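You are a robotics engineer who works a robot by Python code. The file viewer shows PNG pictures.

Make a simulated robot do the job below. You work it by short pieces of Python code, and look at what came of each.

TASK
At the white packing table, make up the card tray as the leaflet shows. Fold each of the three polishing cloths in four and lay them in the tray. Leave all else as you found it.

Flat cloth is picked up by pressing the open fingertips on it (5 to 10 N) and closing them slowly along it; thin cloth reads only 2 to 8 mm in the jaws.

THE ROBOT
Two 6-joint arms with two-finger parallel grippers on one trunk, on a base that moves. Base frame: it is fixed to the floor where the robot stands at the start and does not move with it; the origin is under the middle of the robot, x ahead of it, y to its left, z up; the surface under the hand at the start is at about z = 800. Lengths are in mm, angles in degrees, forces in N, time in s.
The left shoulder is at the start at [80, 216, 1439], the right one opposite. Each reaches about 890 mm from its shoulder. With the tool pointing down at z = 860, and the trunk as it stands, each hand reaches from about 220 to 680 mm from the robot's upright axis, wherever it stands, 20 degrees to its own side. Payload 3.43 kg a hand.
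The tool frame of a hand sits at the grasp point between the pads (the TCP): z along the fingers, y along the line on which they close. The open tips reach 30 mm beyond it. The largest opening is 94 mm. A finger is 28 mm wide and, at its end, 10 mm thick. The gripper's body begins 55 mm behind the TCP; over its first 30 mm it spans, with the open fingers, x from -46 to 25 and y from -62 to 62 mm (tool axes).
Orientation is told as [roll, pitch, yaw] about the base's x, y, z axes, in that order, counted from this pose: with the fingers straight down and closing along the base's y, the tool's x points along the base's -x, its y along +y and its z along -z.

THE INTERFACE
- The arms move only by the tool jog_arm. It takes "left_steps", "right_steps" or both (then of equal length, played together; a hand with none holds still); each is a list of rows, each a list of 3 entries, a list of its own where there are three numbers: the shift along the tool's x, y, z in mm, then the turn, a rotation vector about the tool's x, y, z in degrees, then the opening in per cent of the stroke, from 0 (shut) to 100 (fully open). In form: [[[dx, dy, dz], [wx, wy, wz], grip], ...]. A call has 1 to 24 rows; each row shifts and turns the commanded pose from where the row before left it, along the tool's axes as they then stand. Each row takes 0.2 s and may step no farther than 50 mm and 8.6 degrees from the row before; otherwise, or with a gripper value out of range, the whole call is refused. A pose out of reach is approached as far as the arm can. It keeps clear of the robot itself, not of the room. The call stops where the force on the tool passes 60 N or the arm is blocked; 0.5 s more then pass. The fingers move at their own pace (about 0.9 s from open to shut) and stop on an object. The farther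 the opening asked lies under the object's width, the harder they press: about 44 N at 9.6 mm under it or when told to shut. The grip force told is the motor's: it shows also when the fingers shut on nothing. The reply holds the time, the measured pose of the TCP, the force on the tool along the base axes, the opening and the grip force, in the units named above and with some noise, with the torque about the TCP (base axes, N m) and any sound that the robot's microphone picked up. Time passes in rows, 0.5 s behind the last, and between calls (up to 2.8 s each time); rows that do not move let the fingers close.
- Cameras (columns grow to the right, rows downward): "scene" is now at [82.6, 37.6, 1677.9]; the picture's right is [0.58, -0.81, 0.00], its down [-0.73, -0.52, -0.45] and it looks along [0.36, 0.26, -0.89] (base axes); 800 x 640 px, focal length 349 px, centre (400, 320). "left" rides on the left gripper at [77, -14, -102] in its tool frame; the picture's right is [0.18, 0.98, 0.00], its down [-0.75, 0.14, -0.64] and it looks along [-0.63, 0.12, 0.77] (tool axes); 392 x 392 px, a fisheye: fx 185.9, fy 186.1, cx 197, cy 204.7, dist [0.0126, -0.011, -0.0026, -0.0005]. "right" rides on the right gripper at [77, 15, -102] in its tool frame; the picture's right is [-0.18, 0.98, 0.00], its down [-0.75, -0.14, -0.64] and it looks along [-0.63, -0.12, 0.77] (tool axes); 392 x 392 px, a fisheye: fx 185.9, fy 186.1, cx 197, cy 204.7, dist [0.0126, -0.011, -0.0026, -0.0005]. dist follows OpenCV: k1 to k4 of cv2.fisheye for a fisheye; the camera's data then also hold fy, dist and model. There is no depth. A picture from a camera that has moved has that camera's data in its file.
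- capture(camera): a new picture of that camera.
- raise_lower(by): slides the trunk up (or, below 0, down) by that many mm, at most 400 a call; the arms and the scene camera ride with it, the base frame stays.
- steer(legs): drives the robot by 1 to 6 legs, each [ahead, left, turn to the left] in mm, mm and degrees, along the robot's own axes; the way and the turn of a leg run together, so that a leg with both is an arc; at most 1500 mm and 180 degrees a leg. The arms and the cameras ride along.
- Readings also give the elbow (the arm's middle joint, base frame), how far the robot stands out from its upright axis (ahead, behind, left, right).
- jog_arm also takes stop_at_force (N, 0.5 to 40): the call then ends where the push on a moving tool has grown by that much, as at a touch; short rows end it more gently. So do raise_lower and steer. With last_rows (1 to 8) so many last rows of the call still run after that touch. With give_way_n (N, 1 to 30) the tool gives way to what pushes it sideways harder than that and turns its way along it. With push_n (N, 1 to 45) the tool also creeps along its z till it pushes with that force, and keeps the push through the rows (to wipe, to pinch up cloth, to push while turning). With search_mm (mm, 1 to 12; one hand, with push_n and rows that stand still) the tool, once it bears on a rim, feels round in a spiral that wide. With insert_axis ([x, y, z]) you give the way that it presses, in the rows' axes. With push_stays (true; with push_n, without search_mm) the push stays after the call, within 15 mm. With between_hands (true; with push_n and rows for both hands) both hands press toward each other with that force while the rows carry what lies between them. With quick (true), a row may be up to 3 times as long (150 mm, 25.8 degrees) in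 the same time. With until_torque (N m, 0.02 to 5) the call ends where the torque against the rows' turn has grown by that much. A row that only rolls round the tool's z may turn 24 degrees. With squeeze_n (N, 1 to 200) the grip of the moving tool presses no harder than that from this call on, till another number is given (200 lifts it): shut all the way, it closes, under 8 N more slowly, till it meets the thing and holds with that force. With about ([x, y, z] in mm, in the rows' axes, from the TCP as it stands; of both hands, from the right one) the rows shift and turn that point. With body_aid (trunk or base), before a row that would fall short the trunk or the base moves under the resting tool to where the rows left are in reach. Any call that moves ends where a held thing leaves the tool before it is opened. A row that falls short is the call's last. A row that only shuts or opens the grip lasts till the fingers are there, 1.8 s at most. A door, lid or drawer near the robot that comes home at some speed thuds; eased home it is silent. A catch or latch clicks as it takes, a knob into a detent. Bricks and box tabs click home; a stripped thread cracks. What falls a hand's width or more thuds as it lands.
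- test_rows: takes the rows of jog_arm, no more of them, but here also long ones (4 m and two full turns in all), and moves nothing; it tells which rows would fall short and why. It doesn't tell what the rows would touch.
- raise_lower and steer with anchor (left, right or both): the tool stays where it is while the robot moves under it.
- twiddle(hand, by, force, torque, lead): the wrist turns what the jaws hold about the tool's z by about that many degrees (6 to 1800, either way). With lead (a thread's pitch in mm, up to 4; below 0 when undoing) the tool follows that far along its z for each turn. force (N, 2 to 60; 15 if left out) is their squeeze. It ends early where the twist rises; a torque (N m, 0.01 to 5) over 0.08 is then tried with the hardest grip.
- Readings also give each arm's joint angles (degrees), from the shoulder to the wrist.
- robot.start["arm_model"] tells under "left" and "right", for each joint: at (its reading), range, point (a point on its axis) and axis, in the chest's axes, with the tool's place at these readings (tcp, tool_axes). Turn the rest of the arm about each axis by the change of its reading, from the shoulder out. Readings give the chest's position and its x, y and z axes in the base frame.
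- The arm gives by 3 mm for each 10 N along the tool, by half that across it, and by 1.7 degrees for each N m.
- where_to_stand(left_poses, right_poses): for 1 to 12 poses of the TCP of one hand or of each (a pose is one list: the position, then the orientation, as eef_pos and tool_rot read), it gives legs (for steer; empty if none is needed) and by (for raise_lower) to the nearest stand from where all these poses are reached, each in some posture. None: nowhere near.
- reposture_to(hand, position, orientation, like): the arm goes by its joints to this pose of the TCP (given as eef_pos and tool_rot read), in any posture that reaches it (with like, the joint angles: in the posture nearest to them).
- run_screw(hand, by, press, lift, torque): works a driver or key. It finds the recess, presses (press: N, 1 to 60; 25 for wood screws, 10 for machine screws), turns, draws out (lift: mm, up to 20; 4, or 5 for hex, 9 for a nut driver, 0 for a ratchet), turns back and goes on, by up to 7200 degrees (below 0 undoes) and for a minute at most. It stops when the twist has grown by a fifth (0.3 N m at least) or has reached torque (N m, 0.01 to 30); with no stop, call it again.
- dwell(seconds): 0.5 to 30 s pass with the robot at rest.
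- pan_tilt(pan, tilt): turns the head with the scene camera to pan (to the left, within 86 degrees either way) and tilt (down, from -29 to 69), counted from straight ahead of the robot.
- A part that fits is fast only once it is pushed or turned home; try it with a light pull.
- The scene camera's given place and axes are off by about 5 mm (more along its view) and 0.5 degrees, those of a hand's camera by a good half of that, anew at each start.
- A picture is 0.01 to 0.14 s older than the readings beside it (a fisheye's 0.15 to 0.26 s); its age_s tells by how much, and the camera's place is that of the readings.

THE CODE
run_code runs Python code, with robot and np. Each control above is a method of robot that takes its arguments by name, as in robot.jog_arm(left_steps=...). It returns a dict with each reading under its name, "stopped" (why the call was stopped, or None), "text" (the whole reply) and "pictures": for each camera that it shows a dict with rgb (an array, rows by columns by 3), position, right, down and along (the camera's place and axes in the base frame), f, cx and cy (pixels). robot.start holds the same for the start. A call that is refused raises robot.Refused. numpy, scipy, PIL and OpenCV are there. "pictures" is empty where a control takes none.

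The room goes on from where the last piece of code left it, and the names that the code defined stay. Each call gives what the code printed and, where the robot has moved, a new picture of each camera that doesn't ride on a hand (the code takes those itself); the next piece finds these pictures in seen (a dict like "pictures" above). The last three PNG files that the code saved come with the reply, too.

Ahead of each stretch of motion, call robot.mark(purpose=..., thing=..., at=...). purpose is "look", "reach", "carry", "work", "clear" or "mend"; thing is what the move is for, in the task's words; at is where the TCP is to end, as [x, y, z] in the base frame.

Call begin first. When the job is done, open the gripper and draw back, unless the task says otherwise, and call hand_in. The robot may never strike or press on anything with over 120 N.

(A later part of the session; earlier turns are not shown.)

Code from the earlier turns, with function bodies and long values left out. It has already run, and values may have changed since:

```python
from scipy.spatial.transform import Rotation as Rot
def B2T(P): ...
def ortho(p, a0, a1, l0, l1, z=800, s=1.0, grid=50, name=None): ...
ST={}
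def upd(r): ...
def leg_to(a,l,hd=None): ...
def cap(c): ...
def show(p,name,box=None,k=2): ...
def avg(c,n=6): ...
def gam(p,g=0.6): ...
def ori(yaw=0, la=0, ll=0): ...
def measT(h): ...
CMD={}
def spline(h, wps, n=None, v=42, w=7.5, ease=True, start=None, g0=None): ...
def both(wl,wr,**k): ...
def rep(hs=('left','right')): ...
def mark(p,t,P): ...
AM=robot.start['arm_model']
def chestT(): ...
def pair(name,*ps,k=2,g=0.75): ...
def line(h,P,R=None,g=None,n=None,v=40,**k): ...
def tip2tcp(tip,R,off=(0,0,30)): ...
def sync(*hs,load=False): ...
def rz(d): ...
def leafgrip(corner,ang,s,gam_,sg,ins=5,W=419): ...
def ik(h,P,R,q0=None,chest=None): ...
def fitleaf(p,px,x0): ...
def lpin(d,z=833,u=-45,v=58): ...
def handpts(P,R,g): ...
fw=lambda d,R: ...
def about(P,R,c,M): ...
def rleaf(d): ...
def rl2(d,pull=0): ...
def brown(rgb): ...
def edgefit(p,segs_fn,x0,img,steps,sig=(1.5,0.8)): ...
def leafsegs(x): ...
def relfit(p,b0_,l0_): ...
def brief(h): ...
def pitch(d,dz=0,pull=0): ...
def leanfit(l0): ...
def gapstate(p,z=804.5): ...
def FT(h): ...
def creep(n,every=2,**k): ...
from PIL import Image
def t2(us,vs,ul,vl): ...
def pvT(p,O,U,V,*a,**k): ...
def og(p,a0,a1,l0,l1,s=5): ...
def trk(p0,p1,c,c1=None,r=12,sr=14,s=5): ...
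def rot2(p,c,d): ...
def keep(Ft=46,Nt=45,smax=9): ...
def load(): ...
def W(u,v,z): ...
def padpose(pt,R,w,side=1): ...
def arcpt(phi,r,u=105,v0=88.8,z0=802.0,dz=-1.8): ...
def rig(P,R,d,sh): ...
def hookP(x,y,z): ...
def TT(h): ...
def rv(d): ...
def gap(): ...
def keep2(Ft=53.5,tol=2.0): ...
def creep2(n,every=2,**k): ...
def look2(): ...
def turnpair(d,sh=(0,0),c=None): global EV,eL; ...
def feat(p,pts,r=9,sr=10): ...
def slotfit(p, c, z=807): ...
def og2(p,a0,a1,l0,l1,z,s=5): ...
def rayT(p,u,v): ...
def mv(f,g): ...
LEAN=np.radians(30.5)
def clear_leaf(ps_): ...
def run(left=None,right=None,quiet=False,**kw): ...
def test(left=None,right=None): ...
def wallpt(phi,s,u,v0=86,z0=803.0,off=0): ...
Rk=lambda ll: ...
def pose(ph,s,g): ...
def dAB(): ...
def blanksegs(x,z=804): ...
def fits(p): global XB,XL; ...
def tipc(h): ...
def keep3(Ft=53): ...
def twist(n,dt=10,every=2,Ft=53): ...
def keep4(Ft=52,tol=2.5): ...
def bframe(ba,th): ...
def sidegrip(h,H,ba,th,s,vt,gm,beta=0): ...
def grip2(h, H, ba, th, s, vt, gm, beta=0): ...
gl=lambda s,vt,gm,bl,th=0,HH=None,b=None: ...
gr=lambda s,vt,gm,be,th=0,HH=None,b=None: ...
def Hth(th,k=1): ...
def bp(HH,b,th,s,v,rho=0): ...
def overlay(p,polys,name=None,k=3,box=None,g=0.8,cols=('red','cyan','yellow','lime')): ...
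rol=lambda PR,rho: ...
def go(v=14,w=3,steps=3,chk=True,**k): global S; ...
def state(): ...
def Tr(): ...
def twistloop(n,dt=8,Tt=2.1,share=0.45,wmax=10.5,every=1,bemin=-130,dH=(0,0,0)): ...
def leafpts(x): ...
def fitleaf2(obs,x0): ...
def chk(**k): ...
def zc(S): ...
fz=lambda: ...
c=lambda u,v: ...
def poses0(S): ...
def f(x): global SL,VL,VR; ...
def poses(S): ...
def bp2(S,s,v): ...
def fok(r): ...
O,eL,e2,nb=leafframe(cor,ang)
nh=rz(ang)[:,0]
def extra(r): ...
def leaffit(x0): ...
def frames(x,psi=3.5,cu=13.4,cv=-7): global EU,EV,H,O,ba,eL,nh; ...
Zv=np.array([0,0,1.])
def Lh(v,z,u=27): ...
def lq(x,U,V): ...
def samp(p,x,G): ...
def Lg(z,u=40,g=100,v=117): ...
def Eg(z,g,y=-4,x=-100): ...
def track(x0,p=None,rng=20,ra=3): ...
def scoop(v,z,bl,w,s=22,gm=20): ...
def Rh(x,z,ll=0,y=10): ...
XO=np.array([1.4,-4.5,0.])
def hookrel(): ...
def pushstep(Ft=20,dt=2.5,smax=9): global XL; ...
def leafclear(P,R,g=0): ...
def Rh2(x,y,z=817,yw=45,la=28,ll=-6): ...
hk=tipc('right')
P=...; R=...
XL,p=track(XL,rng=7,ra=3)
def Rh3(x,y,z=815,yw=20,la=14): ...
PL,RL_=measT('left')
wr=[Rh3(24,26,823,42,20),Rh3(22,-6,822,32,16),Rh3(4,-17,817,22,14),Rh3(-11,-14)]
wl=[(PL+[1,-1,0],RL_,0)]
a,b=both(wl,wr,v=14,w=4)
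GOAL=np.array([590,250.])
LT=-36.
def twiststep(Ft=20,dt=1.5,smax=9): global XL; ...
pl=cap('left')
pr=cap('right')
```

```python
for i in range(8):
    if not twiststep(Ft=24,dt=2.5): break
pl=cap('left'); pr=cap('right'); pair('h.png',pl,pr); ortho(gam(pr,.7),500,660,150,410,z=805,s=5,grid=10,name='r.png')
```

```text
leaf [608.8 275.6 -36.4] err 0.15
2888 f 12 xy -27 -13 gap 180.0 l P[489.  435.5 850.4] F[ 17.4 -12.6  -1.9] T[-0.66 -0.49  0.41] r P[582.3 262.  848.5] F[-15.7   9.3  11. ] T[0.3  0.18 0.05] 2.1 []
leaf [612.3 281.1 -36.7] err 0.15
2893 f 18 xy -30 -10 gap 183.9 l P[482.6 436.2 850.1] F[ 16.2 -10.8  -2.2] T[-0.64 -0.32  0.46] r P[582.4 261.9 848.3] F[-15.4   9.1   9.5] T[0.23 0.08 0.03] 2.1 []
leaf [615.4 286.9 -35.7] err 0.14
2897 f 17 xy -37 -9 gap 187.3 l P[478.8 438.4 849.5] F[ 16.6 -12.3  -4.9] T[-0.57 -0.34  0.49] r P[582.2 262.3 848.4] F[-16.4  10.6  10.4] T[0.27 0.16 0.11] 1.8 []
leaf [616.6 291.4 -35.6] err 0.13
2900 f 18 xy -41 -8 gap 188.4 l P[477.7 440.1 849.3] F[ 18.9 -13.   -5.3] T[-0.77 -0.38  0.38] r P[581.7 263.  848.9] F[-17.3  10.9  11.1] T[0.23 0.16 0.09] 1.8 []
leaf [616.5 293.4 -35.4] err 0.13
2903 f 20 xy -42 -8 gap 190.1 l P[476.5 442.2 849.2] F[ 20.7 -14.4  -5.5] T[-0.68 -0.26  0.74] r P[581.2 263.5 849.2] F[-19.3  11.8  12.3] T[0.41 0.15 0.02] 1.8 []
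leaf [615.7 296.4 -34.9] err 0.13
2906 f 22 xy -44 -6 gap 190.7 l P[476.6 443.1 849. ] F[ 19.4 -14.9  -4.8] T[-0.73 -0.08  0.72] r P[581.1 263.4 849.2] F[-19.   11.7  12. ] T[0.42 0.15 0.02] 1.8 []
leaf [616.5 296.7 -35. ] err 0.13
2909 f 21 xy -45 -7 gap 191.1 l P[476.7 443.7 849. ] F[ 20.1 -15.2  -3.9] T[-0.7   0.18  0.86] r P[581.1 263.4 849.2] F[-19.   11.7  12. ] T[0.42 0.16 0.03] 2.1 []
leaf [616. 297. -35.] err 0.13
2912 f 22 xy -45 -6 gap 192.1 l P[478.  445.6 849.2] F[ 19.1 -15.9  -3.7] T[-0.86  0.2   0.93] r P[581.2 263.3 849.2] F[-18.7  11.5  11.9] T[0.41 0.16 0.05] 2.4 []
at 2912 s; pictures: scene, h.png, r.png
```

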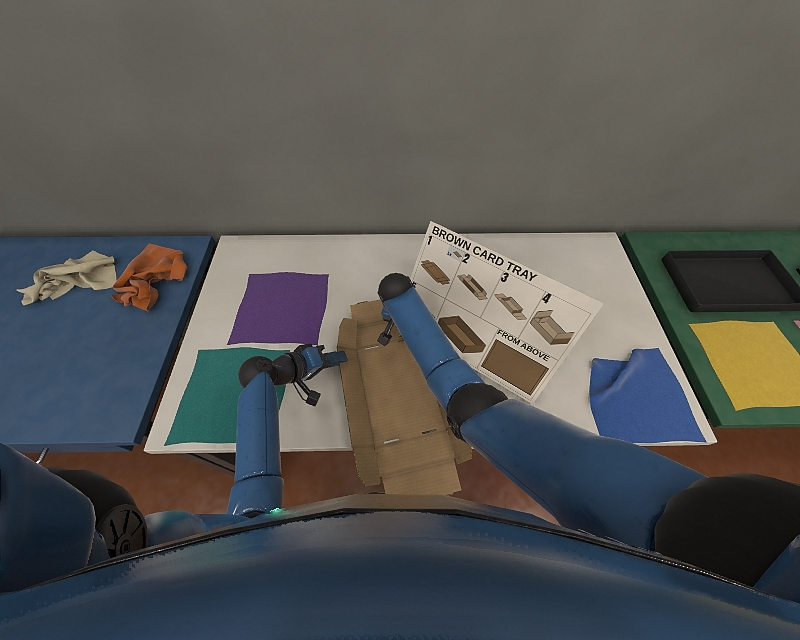

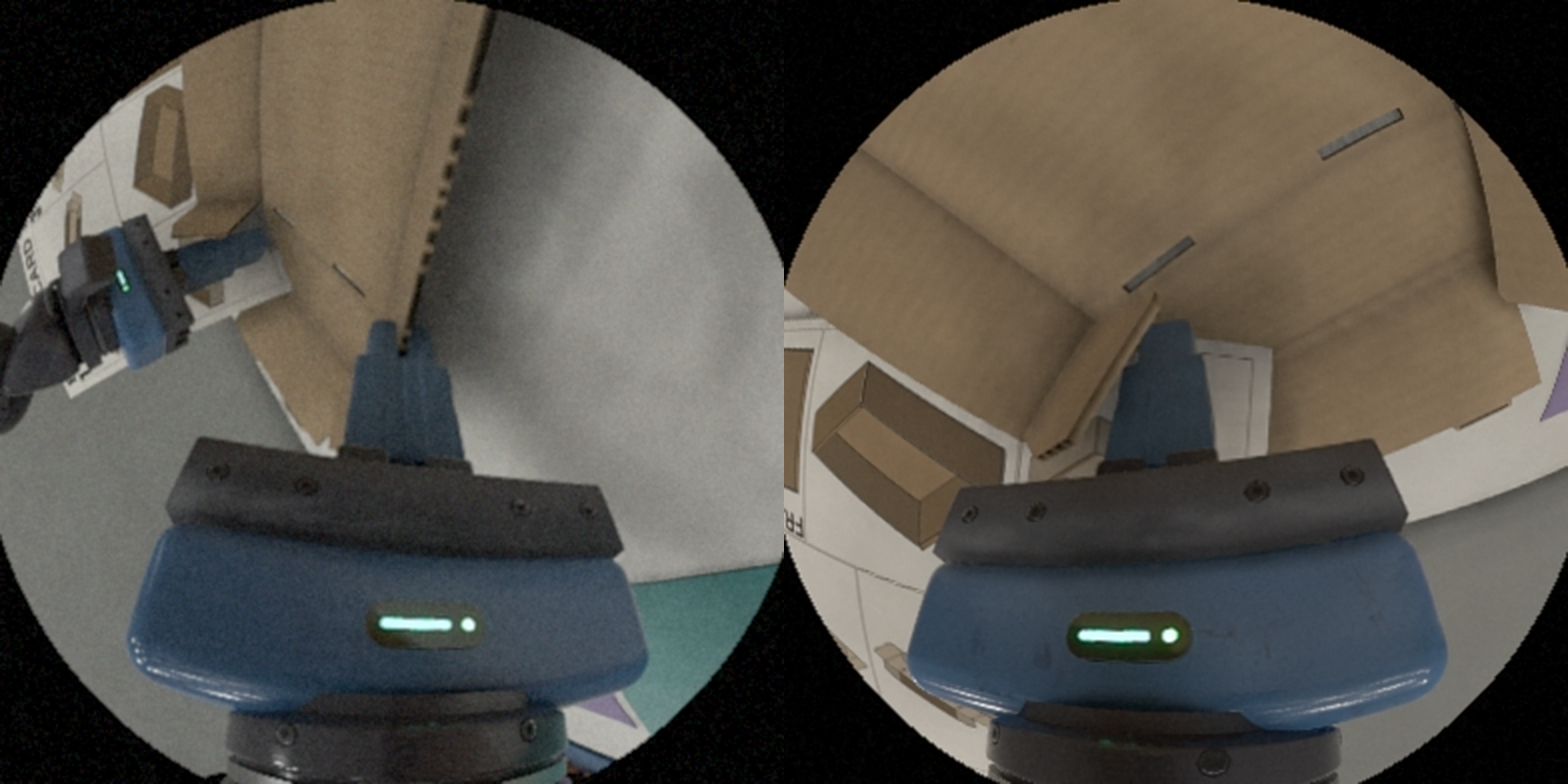

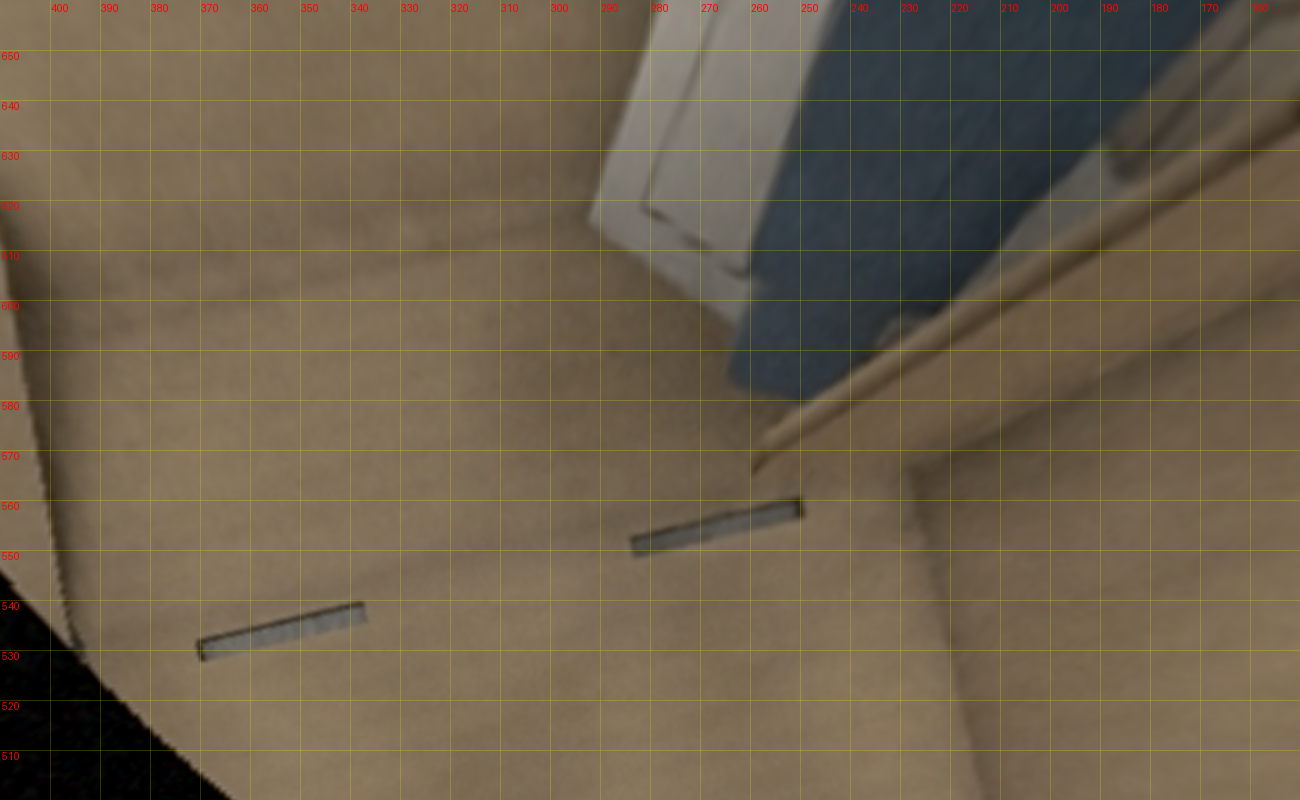

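```python
XL,p=track(XL,rng=7,ra=1.5); frames(XL+XO,0)
PL,RL_=measT('left'); PR,RR_=measT('right'); d=tipc('left')-tipc('right'); d[2]=0; d/=np.linalg.norm(d)
mark('mend','leaflet (push on its face near the corner)',Rh3(-8,-9)[0])
tl=tipc('left'); P2,R2=about(PL-d*2+[0,0,1],RL_,tl,rz(5))
a,b=both([(P2,R2,0)],[(PR-nh*3+[0,0,-3],RR_,0)],v=5,w=2); r=run(a,b,quiet=True)
XL,p=track(XL,rng=7,ra=1.5); frames(XL+XO,0); print(hookrel(),brief('left'),brief('right'))
CMD['right']=measT('right')
r=run(None,spline('right',[Rh3(-25,-14),Rh3(-8,-13),Rh3(-7,-7)],v=10))
def twiststep(Ft=25,dt=12,smax=9):
    global XL
    XL,p=track(XL,rng=7,ra=3); frames(XL+XO,0)
    HK=tipc('right'); d=tipc('left')-HK; d[2]=0; d/=np.linalg.norm(d); f=0.5*(FT('right')@d-FT('left')@d)
    s=np.clip((Ft-f)*0.7,-3,smax); th=np.clip(LT-XL[2],0,5)
    P,R=about(*CMD['left'],HK,rz(th)); P=P+rz(th)@d*s; x,y=hookrel(); r=None
    if abs(s)>0.7 or th>0.7: r=run(line('left',P,R,0,v=5,w=1.5),quiet=True); XL=XL+[0,0,th*0.5]
    if not(r and r['stopped']): r=upd(robot.dwell(seconds=dt))
    print(f"{ST['time_s']:.0f} f {f:.0f} xy {x:.0f} {y:.0f} gap {np.linalg.norm((tipc('right')-tipc('left'))[:2]):.1f}",brief('left'),brief('right'),ST['left_grip_width'],extra(r))
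    if r['stopped']: sync()
    return not r['stopped'] and ST['left_grip_width']>1
mark('mend','card blank (turn it out of the leaflet stand)',(420,320,849))
ok=twiststep(dt=.5) and twiststep(dt=.5) and twiststep(dt=.5)
prA=cap('right')
for i in range(4):
    if not(ok and twiststep()): break
pl=cap('left'); pr=cap('right'); pair('h.png',pl,pr)
A=ortho(gam(prA,.7),510,640,180,420,z=805,s=5,grid=10); B=ortho(gam(pr,.7),510,640,180,420,z=805,s=5,grid=10)
I=Image.new('RGB',(A.width,A.height*2)); I.paste(A,(0,0)); I.paste(B,(0,A.height)); I.save('r.png')
```

```text
leaf [617.  298.1 -35.1] err 0.13
leaf [633.  300.7 -32.8] err 0.12
[-56.4 -22.2] l P[478.2 443.5 850.8] F[1.5 1.2 0.3] T[-0.23  0.67 -0.57] r P[579.7 265.  846.2] F[ 0.8 -1.1 -2.3] T[-0.01 -0.02 -0.01]
right P [613.  298.9 844.6] cmd-meas [ 5.6 -0.8 -0.5] z [ 0.19 -0.13 -0.97] F [-15.7  -2.    6.4] w 0.0 gf 34.3 J [-27.5, 41.0, 0.0, 35.8, -12.6, -70.9, 43.6]
leaf [647.4 313.9 -28.3] err 0.07
2918 f 9 xy -27 -20 gap 180.6 l P[478.2 448.1 851.4] F[23.6 -7.8 -1.1] T[-0.69  0.19  0.87] r P[611.9 301.8 845.1] F[-19.7   5.1   7.4] T[ 0.32  0.4  -0.07] 2.1 []
leaf [646.2 317.1 -27.7] err 0.07
2919 f 19 xy -27 -20 gap 181.1 l P[476.7 449.6 851.5] F[ 25.4 -11.6  -1.1] T[-0.78  0.02  1.  ] r P[611.3 303.1 845.3] F[-21.8   8.3   7.8] T[0.33 0.34 0.06] 2.4 []
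leaf [645.5 318.5 -27.5] err 0.07
2919 f 23 xy -27 -20 gap 181.2 l P[476.1 449.8 851.6] F[ 27.1 -11.3  -1. ] T[-0.78  0.02  0.9 ] r P[611.  303.4 845.2] F[-22.6   8.7   8.2] T[0.37 0.39 0.07] 2.4 []
leaf [645.2 318.8 -27.5] err 0.08
2931 f 24 xy -27 -20 gap 181.4 l P[475.8 450.2 851.8] F[ 26.2 -11.5  -0.8] T[-0.84  0.06  0.78] r P[610.9 303.8 845.3] F[-22.6   9.4   8.1] T[0.38 0.4  0.1 ] 2.4 []
leaf [645.1 319.4 -27.4] err 0.08
2943 f 24 xy -27 -20 gap 181.6 l P[475.5 450.5 851.9] F[ 25.6 -11.   -0.7] T[-0.89  0.09  0.7 ] r P[610.9 304.1 845.4] F[-22.7   9.8   8. ] T[0.41 0.39 0.12] 2.4 []
leaf [645.1 319.5 -27.3] err 0.08
2955 f 24 xy -27 -20 gap 181.8 l P[475.3 450.7 851.9] F[ 25.4 -10.7  -0.4] T[-0.9   0.16  0.64] r P[610.9 304.2 845.5] F[-22.4  10.    8. ] T[0.42 0.39 0.15] 2.4 []
leaf [645.3 319.7 -27.3] err 0.08
2968 f 24 xy -27 -20 gap 182.0 l P[475.  450.9 852.1] F[ 25.5 -11.1  -0.3] T[-0.89  0.14  0.62] r P[611.  304.4 845.6] F[-22.5  10.4   8.2] T[0.46 0.42 0.13] 2.4 []
at 2968 s; pictures: scene, h.png, r.png
```

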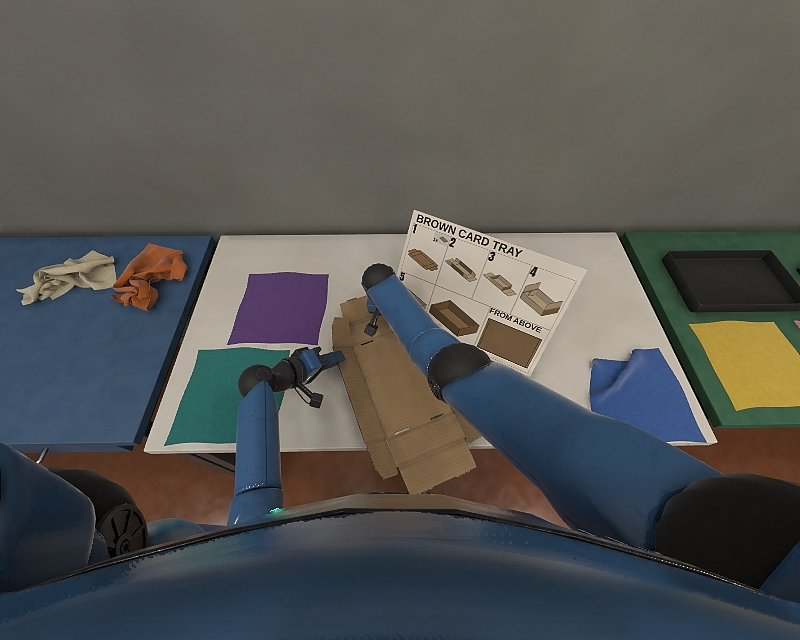

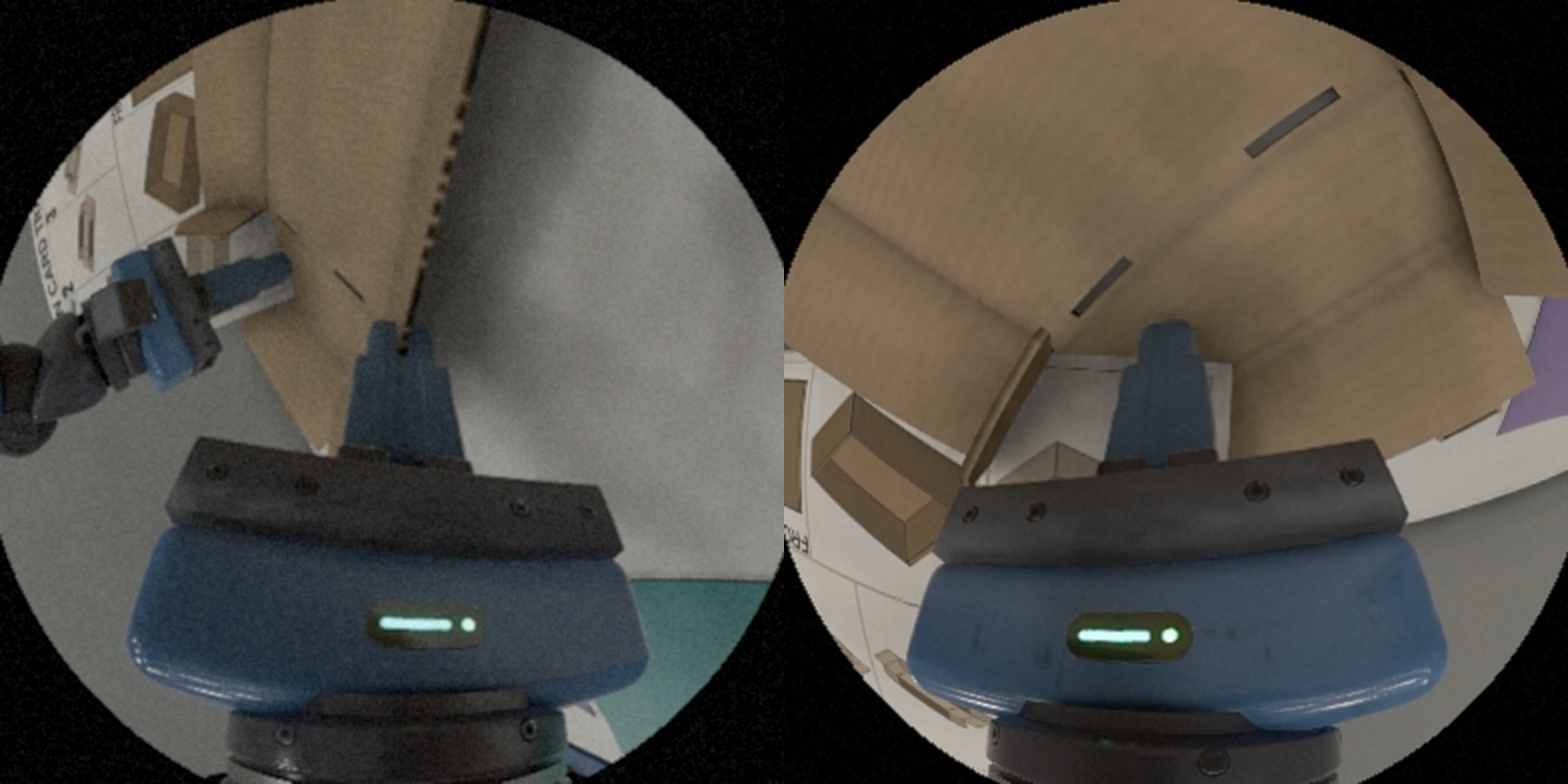

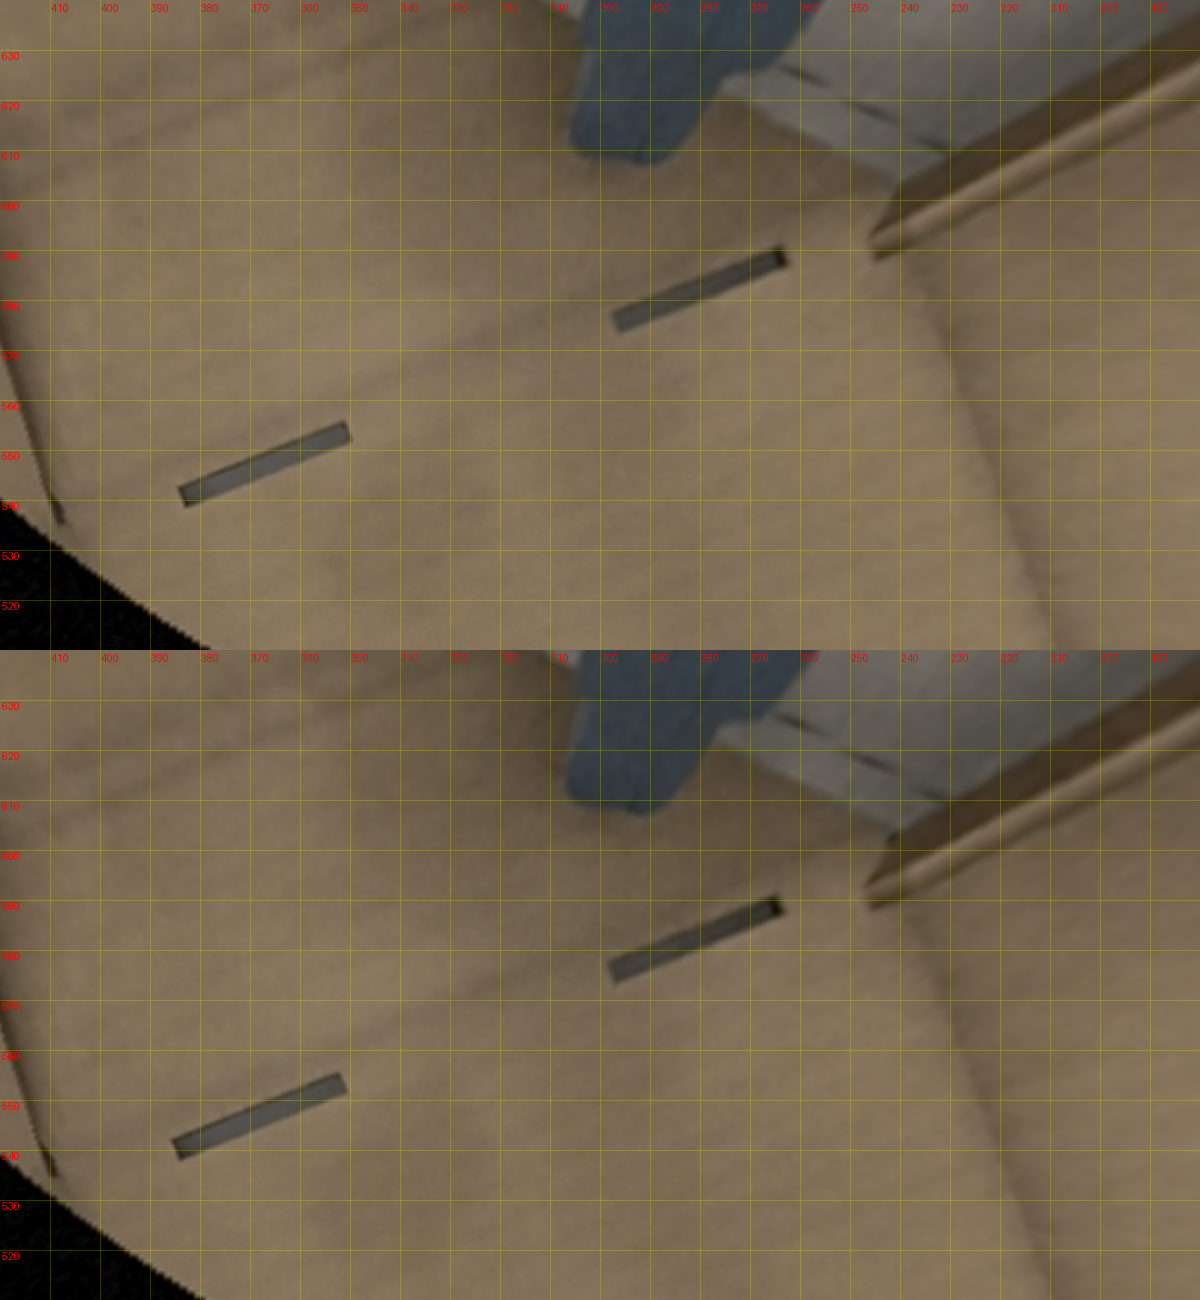

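```python
ps=avg('scene',3); pl=avg('left',3); pr=avg('right',3)
show(gam(ps,0.8),'s.png',k=1.6)
pair('h.png',pl,pr,k=2)
ortho(gam(ps,0.8),230,1000,-480,900,z=802,s=1.0,name='o.png')
rep()
```

```text
left P [475.  450.9 852.1] cmd-meas [-7.5  2.7 -1.9] z [ 0.55 -0.6  -0.59] F [ 25.5 -11.1  -0.3] w 2.4 gf 44.4 J [14.6, -8.0, 0.0, 93.0, 52.0, -64.3, -2.0]
right P [611.  304.4 845.6] cmd-meas [ 7.6 -6.3 -1.5] z [ 0.18 -0.12 -0.98] F [-22.5  10.4   8.2] w 0.0 gf 33.4 J [-27.7, 40.8, 0.0, 36.4, -11.5, -71.2, 42.9]
at 2968 s; pictures: s.png, h.png, o.png
```

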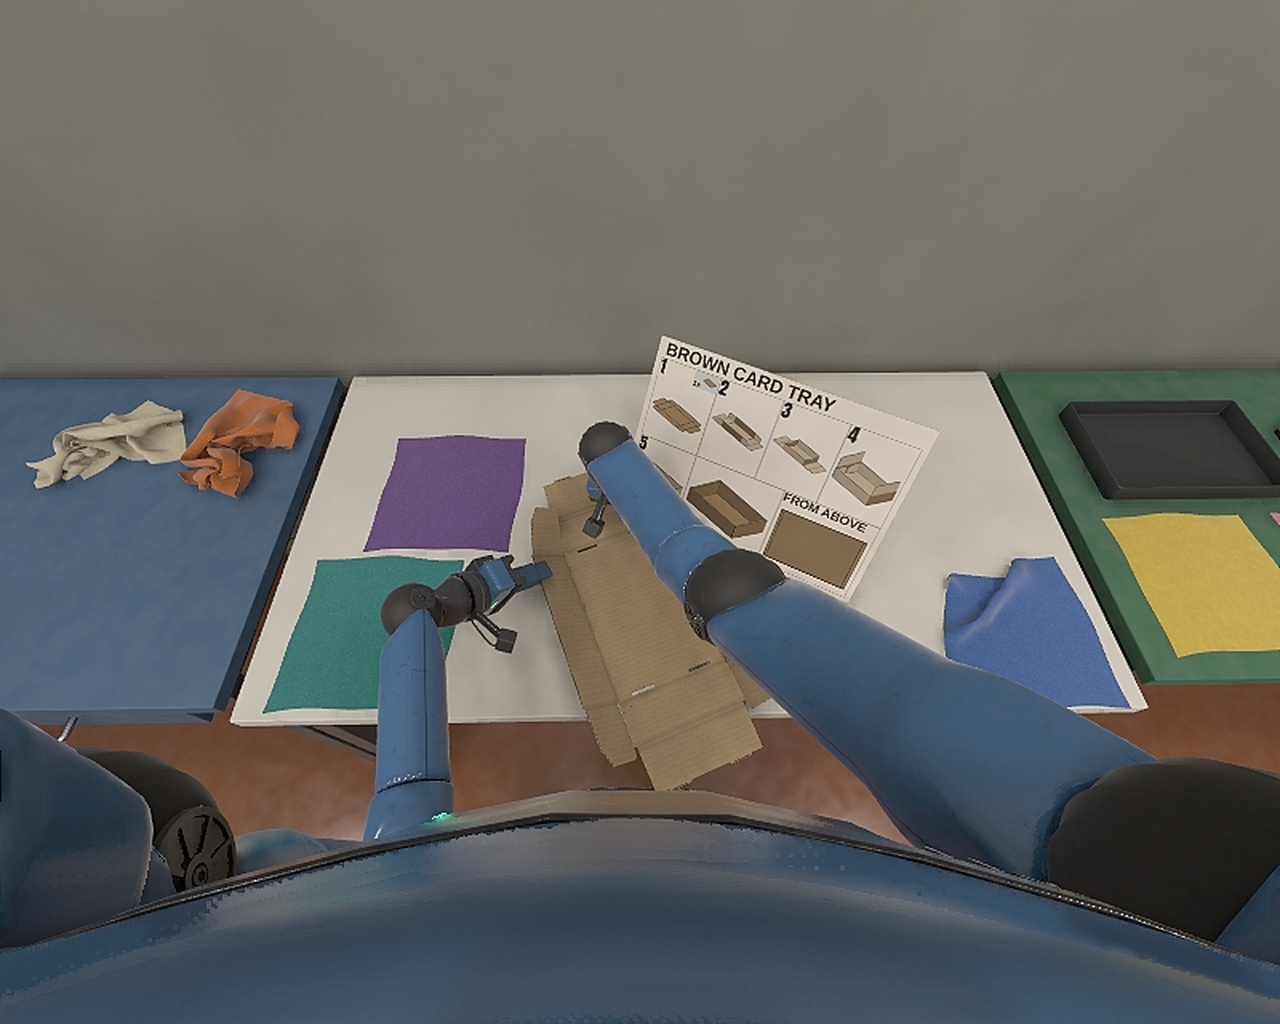

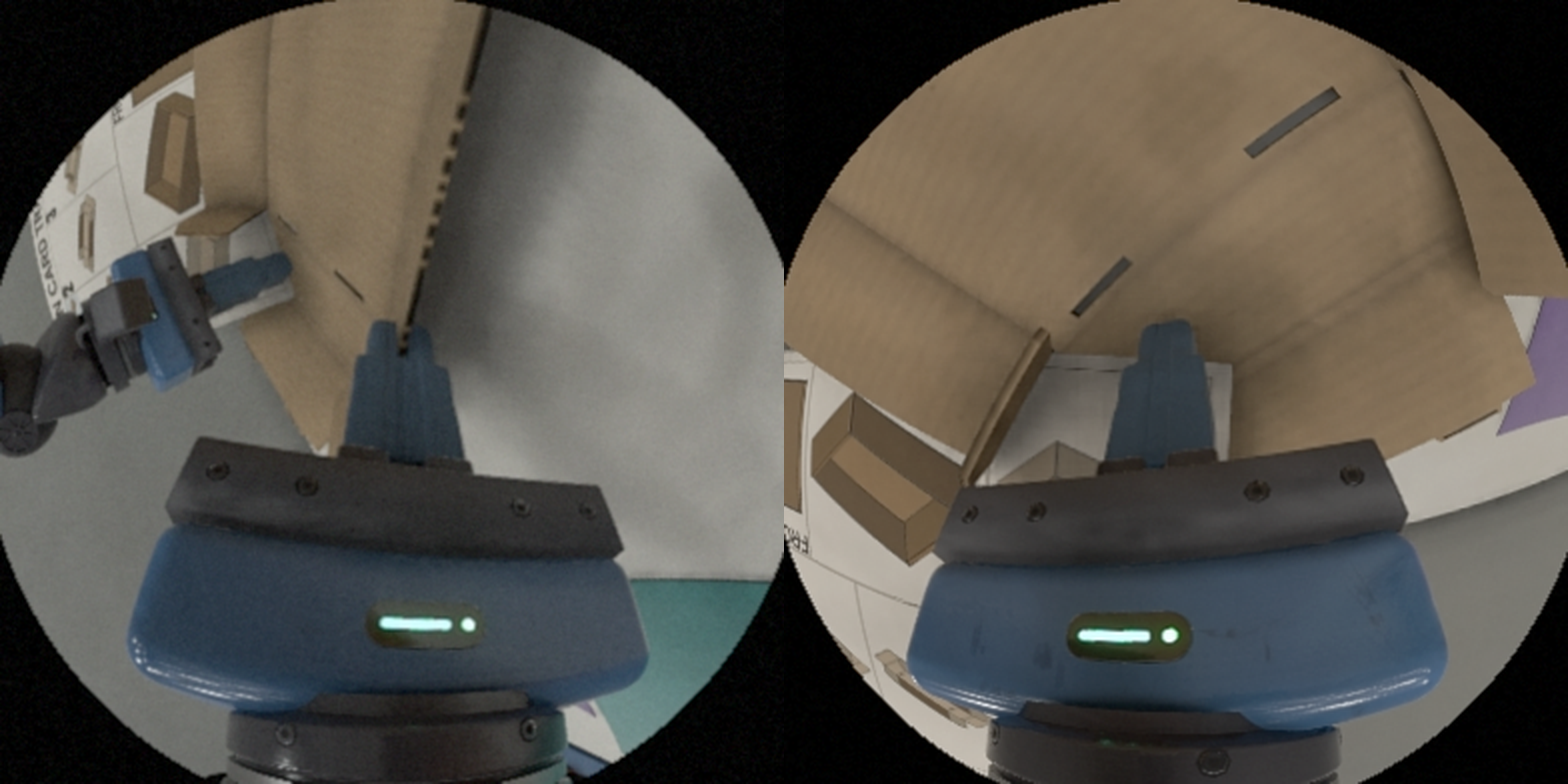

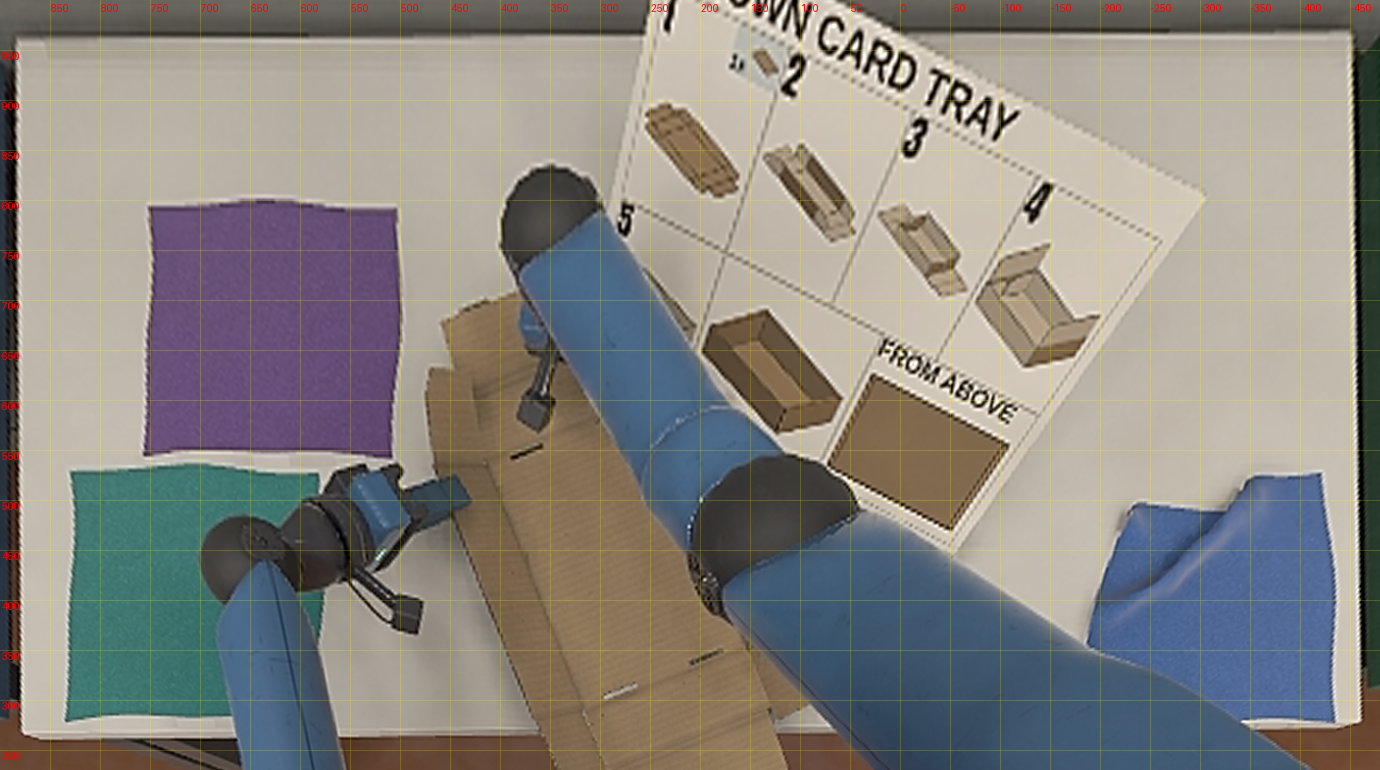

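```python
XL,p=track(XL,ps,rng=7,ra=3)
print(XL,XO,ST['robot x, y, heading'],B2T([*ST['robot x, y, heading'][:2],0]),chestT()[0],LEAN)
H=np.array([570.5,323,803.]); ba=21.5; EU=rz(ba)[:,0]; EV=rz(ba)[:,1]
def bq(s,v,z=803): q=H-EU*s+EV*v; q[2]=z; return q
polys=[[bq(0,86),bq(266,86),bq(266,-86),bq(0,-86),bq(0,86)],[bq(266,86),bq(326,86),bq(326,-86),bq(266,-86)],[bq(332,82),bq(395,82),bq(395,-82),bq(332,-82)]]
overlay(ps,polys,'s.png',k=4,box=(300,270,560,520))
print([k for k in ST])
```

```text
leaf [645.4 319.9 -27.3] err 0.08
[645.3760977  319.94270363 -27.31470281] [ 1.4 -4.5  0. ] [-174.6, 228.4, 35.7] [ -5.49926804 287.43952068   0.        ] [  -8.94139225  285.6251941  1401.5       ] 0.5323254218582705
['stopped', 'time_s', 'left_eef_pos', 'left_tool_rot', 'left_ft_force', 'left_wrist_torque', 'left_grip_width', 'left_finger_force', 'left_joint angles', 'left_elbow', 'right_eef_pos', 'right_tool_rot', 'right_ft_force', 'right_wrist_torque', 'right_grip_width', 'right_finger_force', 'right_joint angles', 'right_elbow', 'trunk travel left (down, up)', 'robot x, y, heading', 'stands out', 'chest position', 'chest axes', 'head pan, tilt', "left joints allow a turn about the tool's z of", "right joints allow a turn about the tool's z of", 'left_mean force', 'right_mean force', 'stopped in row 7 (left hand)', 'the trunk leant on something, up to 5 N', 'the trunk leant on something, up to 6 N', 'the trunk leant on something, up to 9 N', 'the trunk leant on something, up to 12 N', 'the trunk leant on something, up to 11 N', 'right hand out of reach, approached as far as the arm can', 'stops so far', 'stopped (right hand)', 'right_still pressing with', 'stopped in row 2 (right hand)', 'stopped in row 6 (left hand)']
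at 2968 s; pictures: s.png
```

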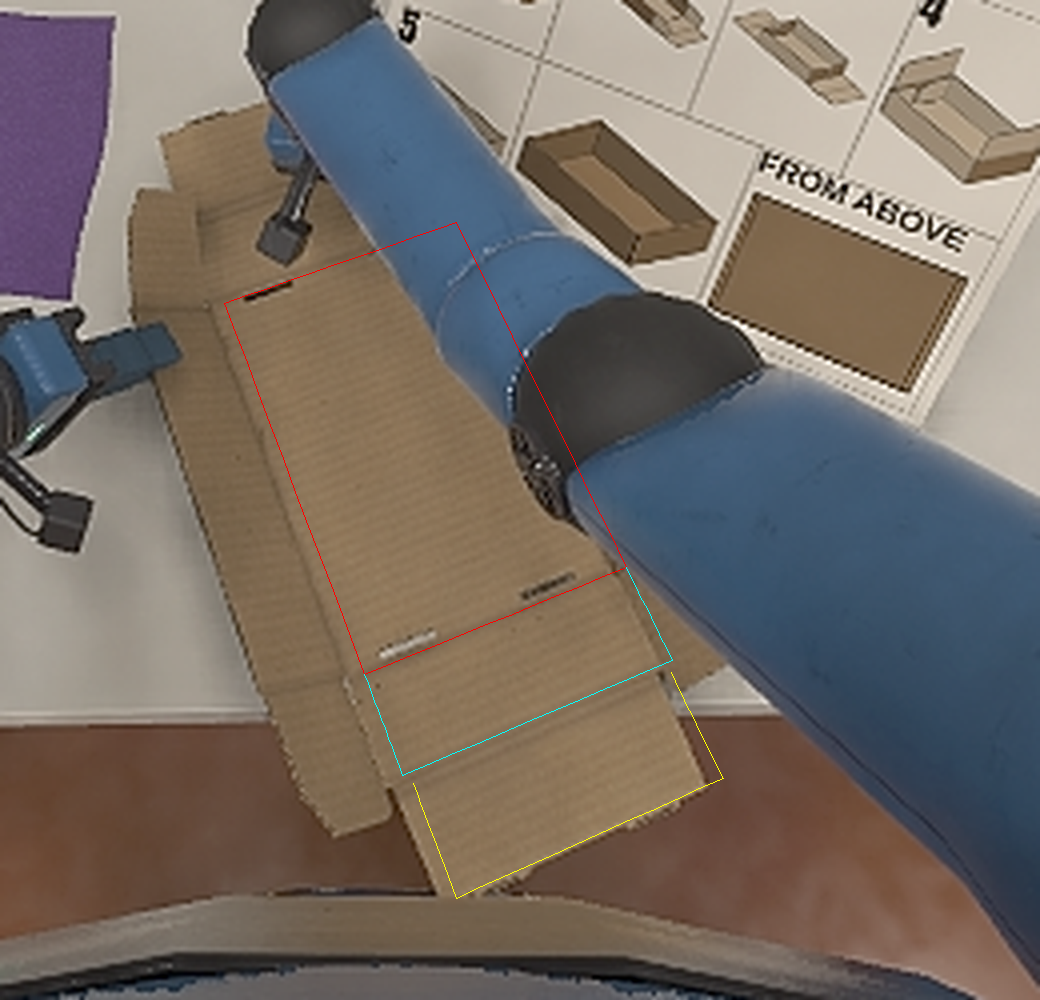

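```python
ch=[-50,100,1401]
cor=np.array([XL[0]+XO[0],XL[1]+XO[1],802.5])
for g in(40,45,50):
  for sg in(1,-1):
    P,R=leafgrip(cor,XL[2],44,g,sg,ins=5)
    if R[2,0]>0:
        q,v=ik('right',P,R,chest=ch); print(g,sg,P.round(),R[:,2].round(2),q.round(),round(v,1),handpts(P,R,30)[:,2].round())
for (P,yw) in [((186,280,820),-68.5),((215,150,820),-50),((255,20,820),-31.5),((186,280,930),-68.5)]:
    for add in(0,180,90):
        q,v=ik('left',P,ori(yw+add),chest=ch); print(P,yw+add,q.round(),round(v,1))
print(AM['left']['range'],ST['stands out'],ST['trunk travel left (down, up)'])
```

```text
40 1 [477. -63. 840.] [ 0.06  0.83 -0.55] [ 14.  19.   0.  56.  55. -90. 109.] 0.0 [827. 802. 845. 821. 872. 889. 809. 826. 919. 935. 856. 873. 942. 964.
 912. 934. 969. 991. 938. 960.]
45 1 [477. -63. 840.] [ 0.01  0.79 -0.61] [ 13.  20.   0.  57.  51. -92. 111.] 0.0 [826. 801. 843. 818. 877. 896. 814. 833. 921. 939. 858. 876. 944. 968.
 914. 938. 968. 993. 938. 962.]
50 1 [477. -63. 840.] [-0.05  0.75 -0.66] [ 12.  21.   0.  57.  46. -94. 113.] 0.0 [825. 801. 841. 816. 883. 903. 820. 840. 922. 942. 859. 879. 945. 971.
 915. 941. 967. 994. 937. 963.]
(186, 280, 820) -68.5 [-12. -32.   0. 120.   0. -88. -56.] 0.0
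(186, 280, 820) 111.5 [-12. -32.   0. 120.   0. -88. 124.] 0.0
(186, 280, 820) 21.5 [-12. -32.   0. 120.   0. -88.  34.] 0.0
(215, 150, 820) -50 [-41. -17.   0. 111.   0. -93.  -8.] 0.0
(215, 150, 820) 130 [-41. -17.   0. 111.   0. -93. 172.] 0.0
(215, 150, 820) 40 [-41. -17.   0. 111.   0. -93.  82.] 0.0
(255, 20, 820) -31.5 [-52.   2.   0.  92.   0. -94.  21.] 0.0
(255, 20, 820) 148.5 [ -52.    2.    0.   92.    0.  -94. -159.] 0.0
(255, 20, 820) 58.5 [-52.   2.   0.  92.   0. -94. 111.] 0.0
(186, 280, 930) -68.5 [ -12.  -31.    0.  139.    0. -108.  -56.] 0.0
(186, 280, 930) 111.5 [ -12.  -31.    0.  139.    0. -108.  124.] 0.0
(186, 280, 930) 21.5 [ -12.  -31.    0.  139.    0. -108.   34.] 0.0
[[-107.0, 107.0], [-66.0, 124.0], [0.0, 0.0], [2.0, 147.0], [-164.0, 164.0], [-115.0, 115.0], [-172.0, 172.0]] [660.0, 390.0, 380.0, 370.0] [-733.0, 107.0]
at 2968 s; pictures: none, as the robot has not moved
```

```python
PGr,RGr=leafgrip(cor,XL[2],50,45,1,ins=5)
PL,RL=measT('left'); PR,RR=measT('right')
wl0=line('left',PL,RL,0,n=2,ease=False); wr0=line('right',PR-np.array([2,-1,0]),RR,0,n=2,ease=False)
wl0+= [(PL,RL,26)]*3; wr0+=[wr0[-1]]*3
st_l=(PL,RL); st_r=wr0[-1][:2]
wl=[(PL-45*RL[:,2],RL,26),((235,455,935),ori(-68.5),0)]
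wr=[(PR+np.array([-30,10,45]),RR,0),((440,130,950),RGr,24)]
n=max(len(spline('left',wl,start=st_l)),len(spline('right',wr,start=st_r)))
L=wl0+spline('left',wl,start=st_l,n=n); Rr=wr0+spline('right',wr,start=st_r,n=n)
print(n); assert test(L,Rr)
mark('mend','let go of the card tray blank to take a longer lever',(235,455,935))
r=run(L,Rr)
assert not r['stopped']
XL,p=track(XL,rng=7,ra=3)
mark('mend','card tray blank caught in the leaflet stand: drive to the new hold',(179,279,935))
r=upd(robot.steer(legs=[leg_to(-63,110)])); print(r['stopped'],extra(r)); sync(); rep()
XL,p=track(XL,rng=14,ra=3)
pair('h.png',cap('left'),cap('right'))
```

```text
20
left P [234.4 455.8 935.8] cmd-meas [ 0.6 -0.8 -0.8] z [-0. -0. -1.] F [ 2.7  1.8 -0.1] w 0.0 gf 33.9 J [-14.8, -29.1, 0.0, 139.1, 0.1, -110.2, -53.1]
right P [438.9 129.4 950. ] cmd-meas [1.1 0.6 0. ] z [ 0.01  0.8  -0.6 ] F [ 1.  -0.7 -1.7] w 23.1 gf 0.0 J [15.1, 4.2, 0.0, 98.0, 54.6, -109.3, 130.6]
leaf [673.9 307.3 -27.6] err 0.1
None []
left P [175.3 282.9 935.1] cmd-meas [0. 0. 0.] z [-0. -0. -1.] F [ 0.4  1.1 -0.3] w 0.0 gf 33.6 J [-14.7, -29.0, 0.0, 139.1, 0.1, -110.2, -53.2]
right P [383.8 -40.6 949.6] cmd-meas [0. 0. 0.] z [-0.    0.8  -0.61] F [ 1.  -1.4 -0.2] w 23.1 gf 0.0 J [15.1, 4.2, 0.0, 98.0, 54.6, -109.2, 130.6]
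leaf [691.2 302.9 -28.2] err 0.12
at 2979 s; pictures: scene, h.png
```

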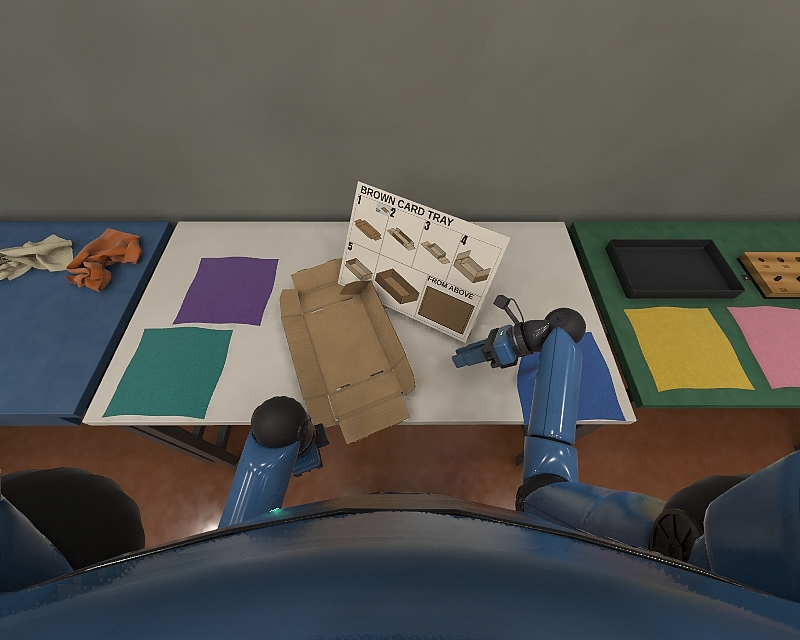

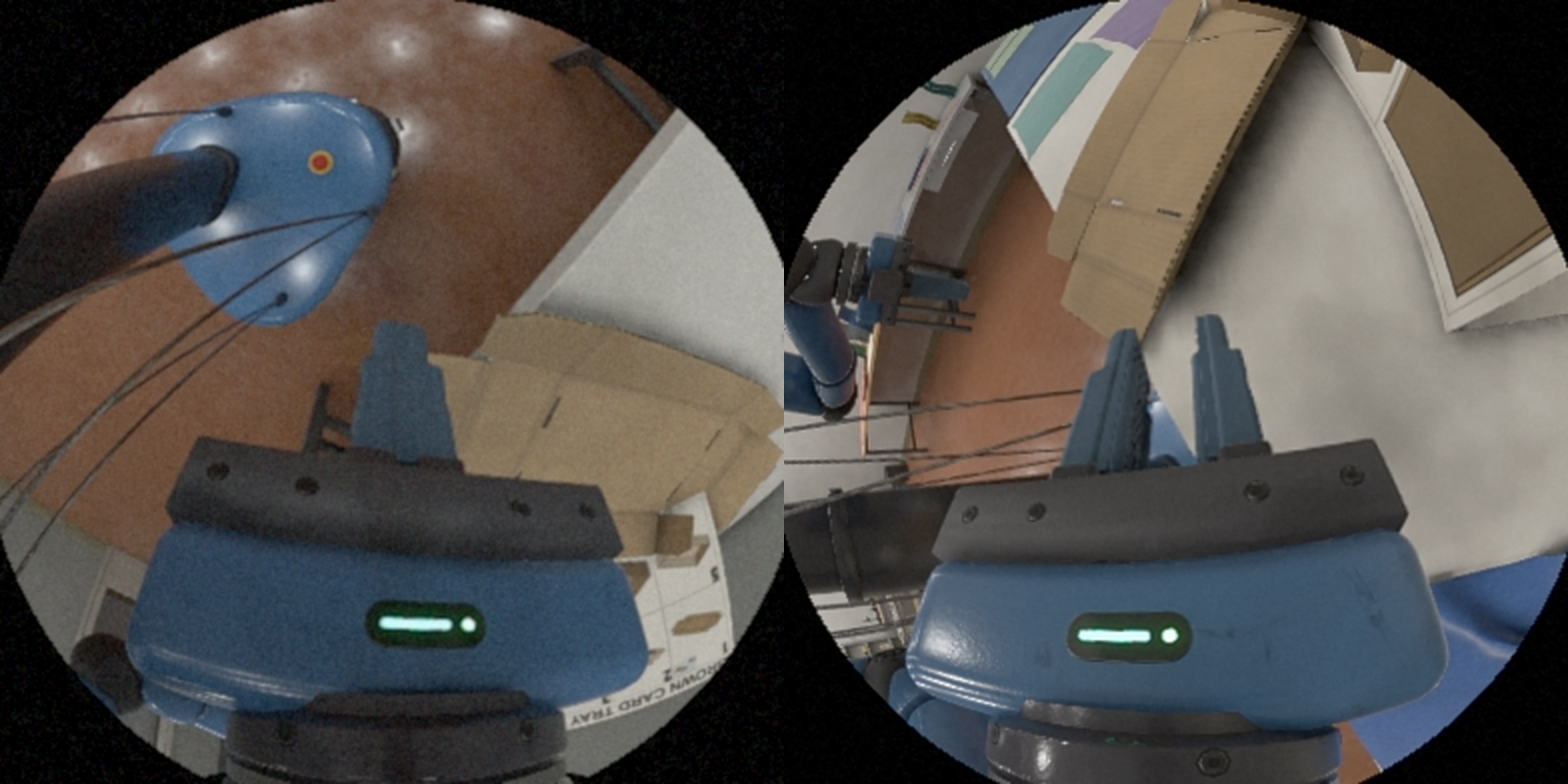

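```python
XL,p=track(XL,rng=14,ra=3)
ortho(gam(p,0.8),150,1000,-480,900,z=802,s=1.0,name='o.png')
XL,p2=track(XL,rng=7,ra=3)
show(gam(p2,0.8),'s.png',box=(260,220,520,460),k=4)
```

```text
leaf [715.8 293.5 -28.8] err 0.11
leaf [721.1 291.6 -29. ] err 0.11
at 2983 s; pictures: o.png, s.png
```

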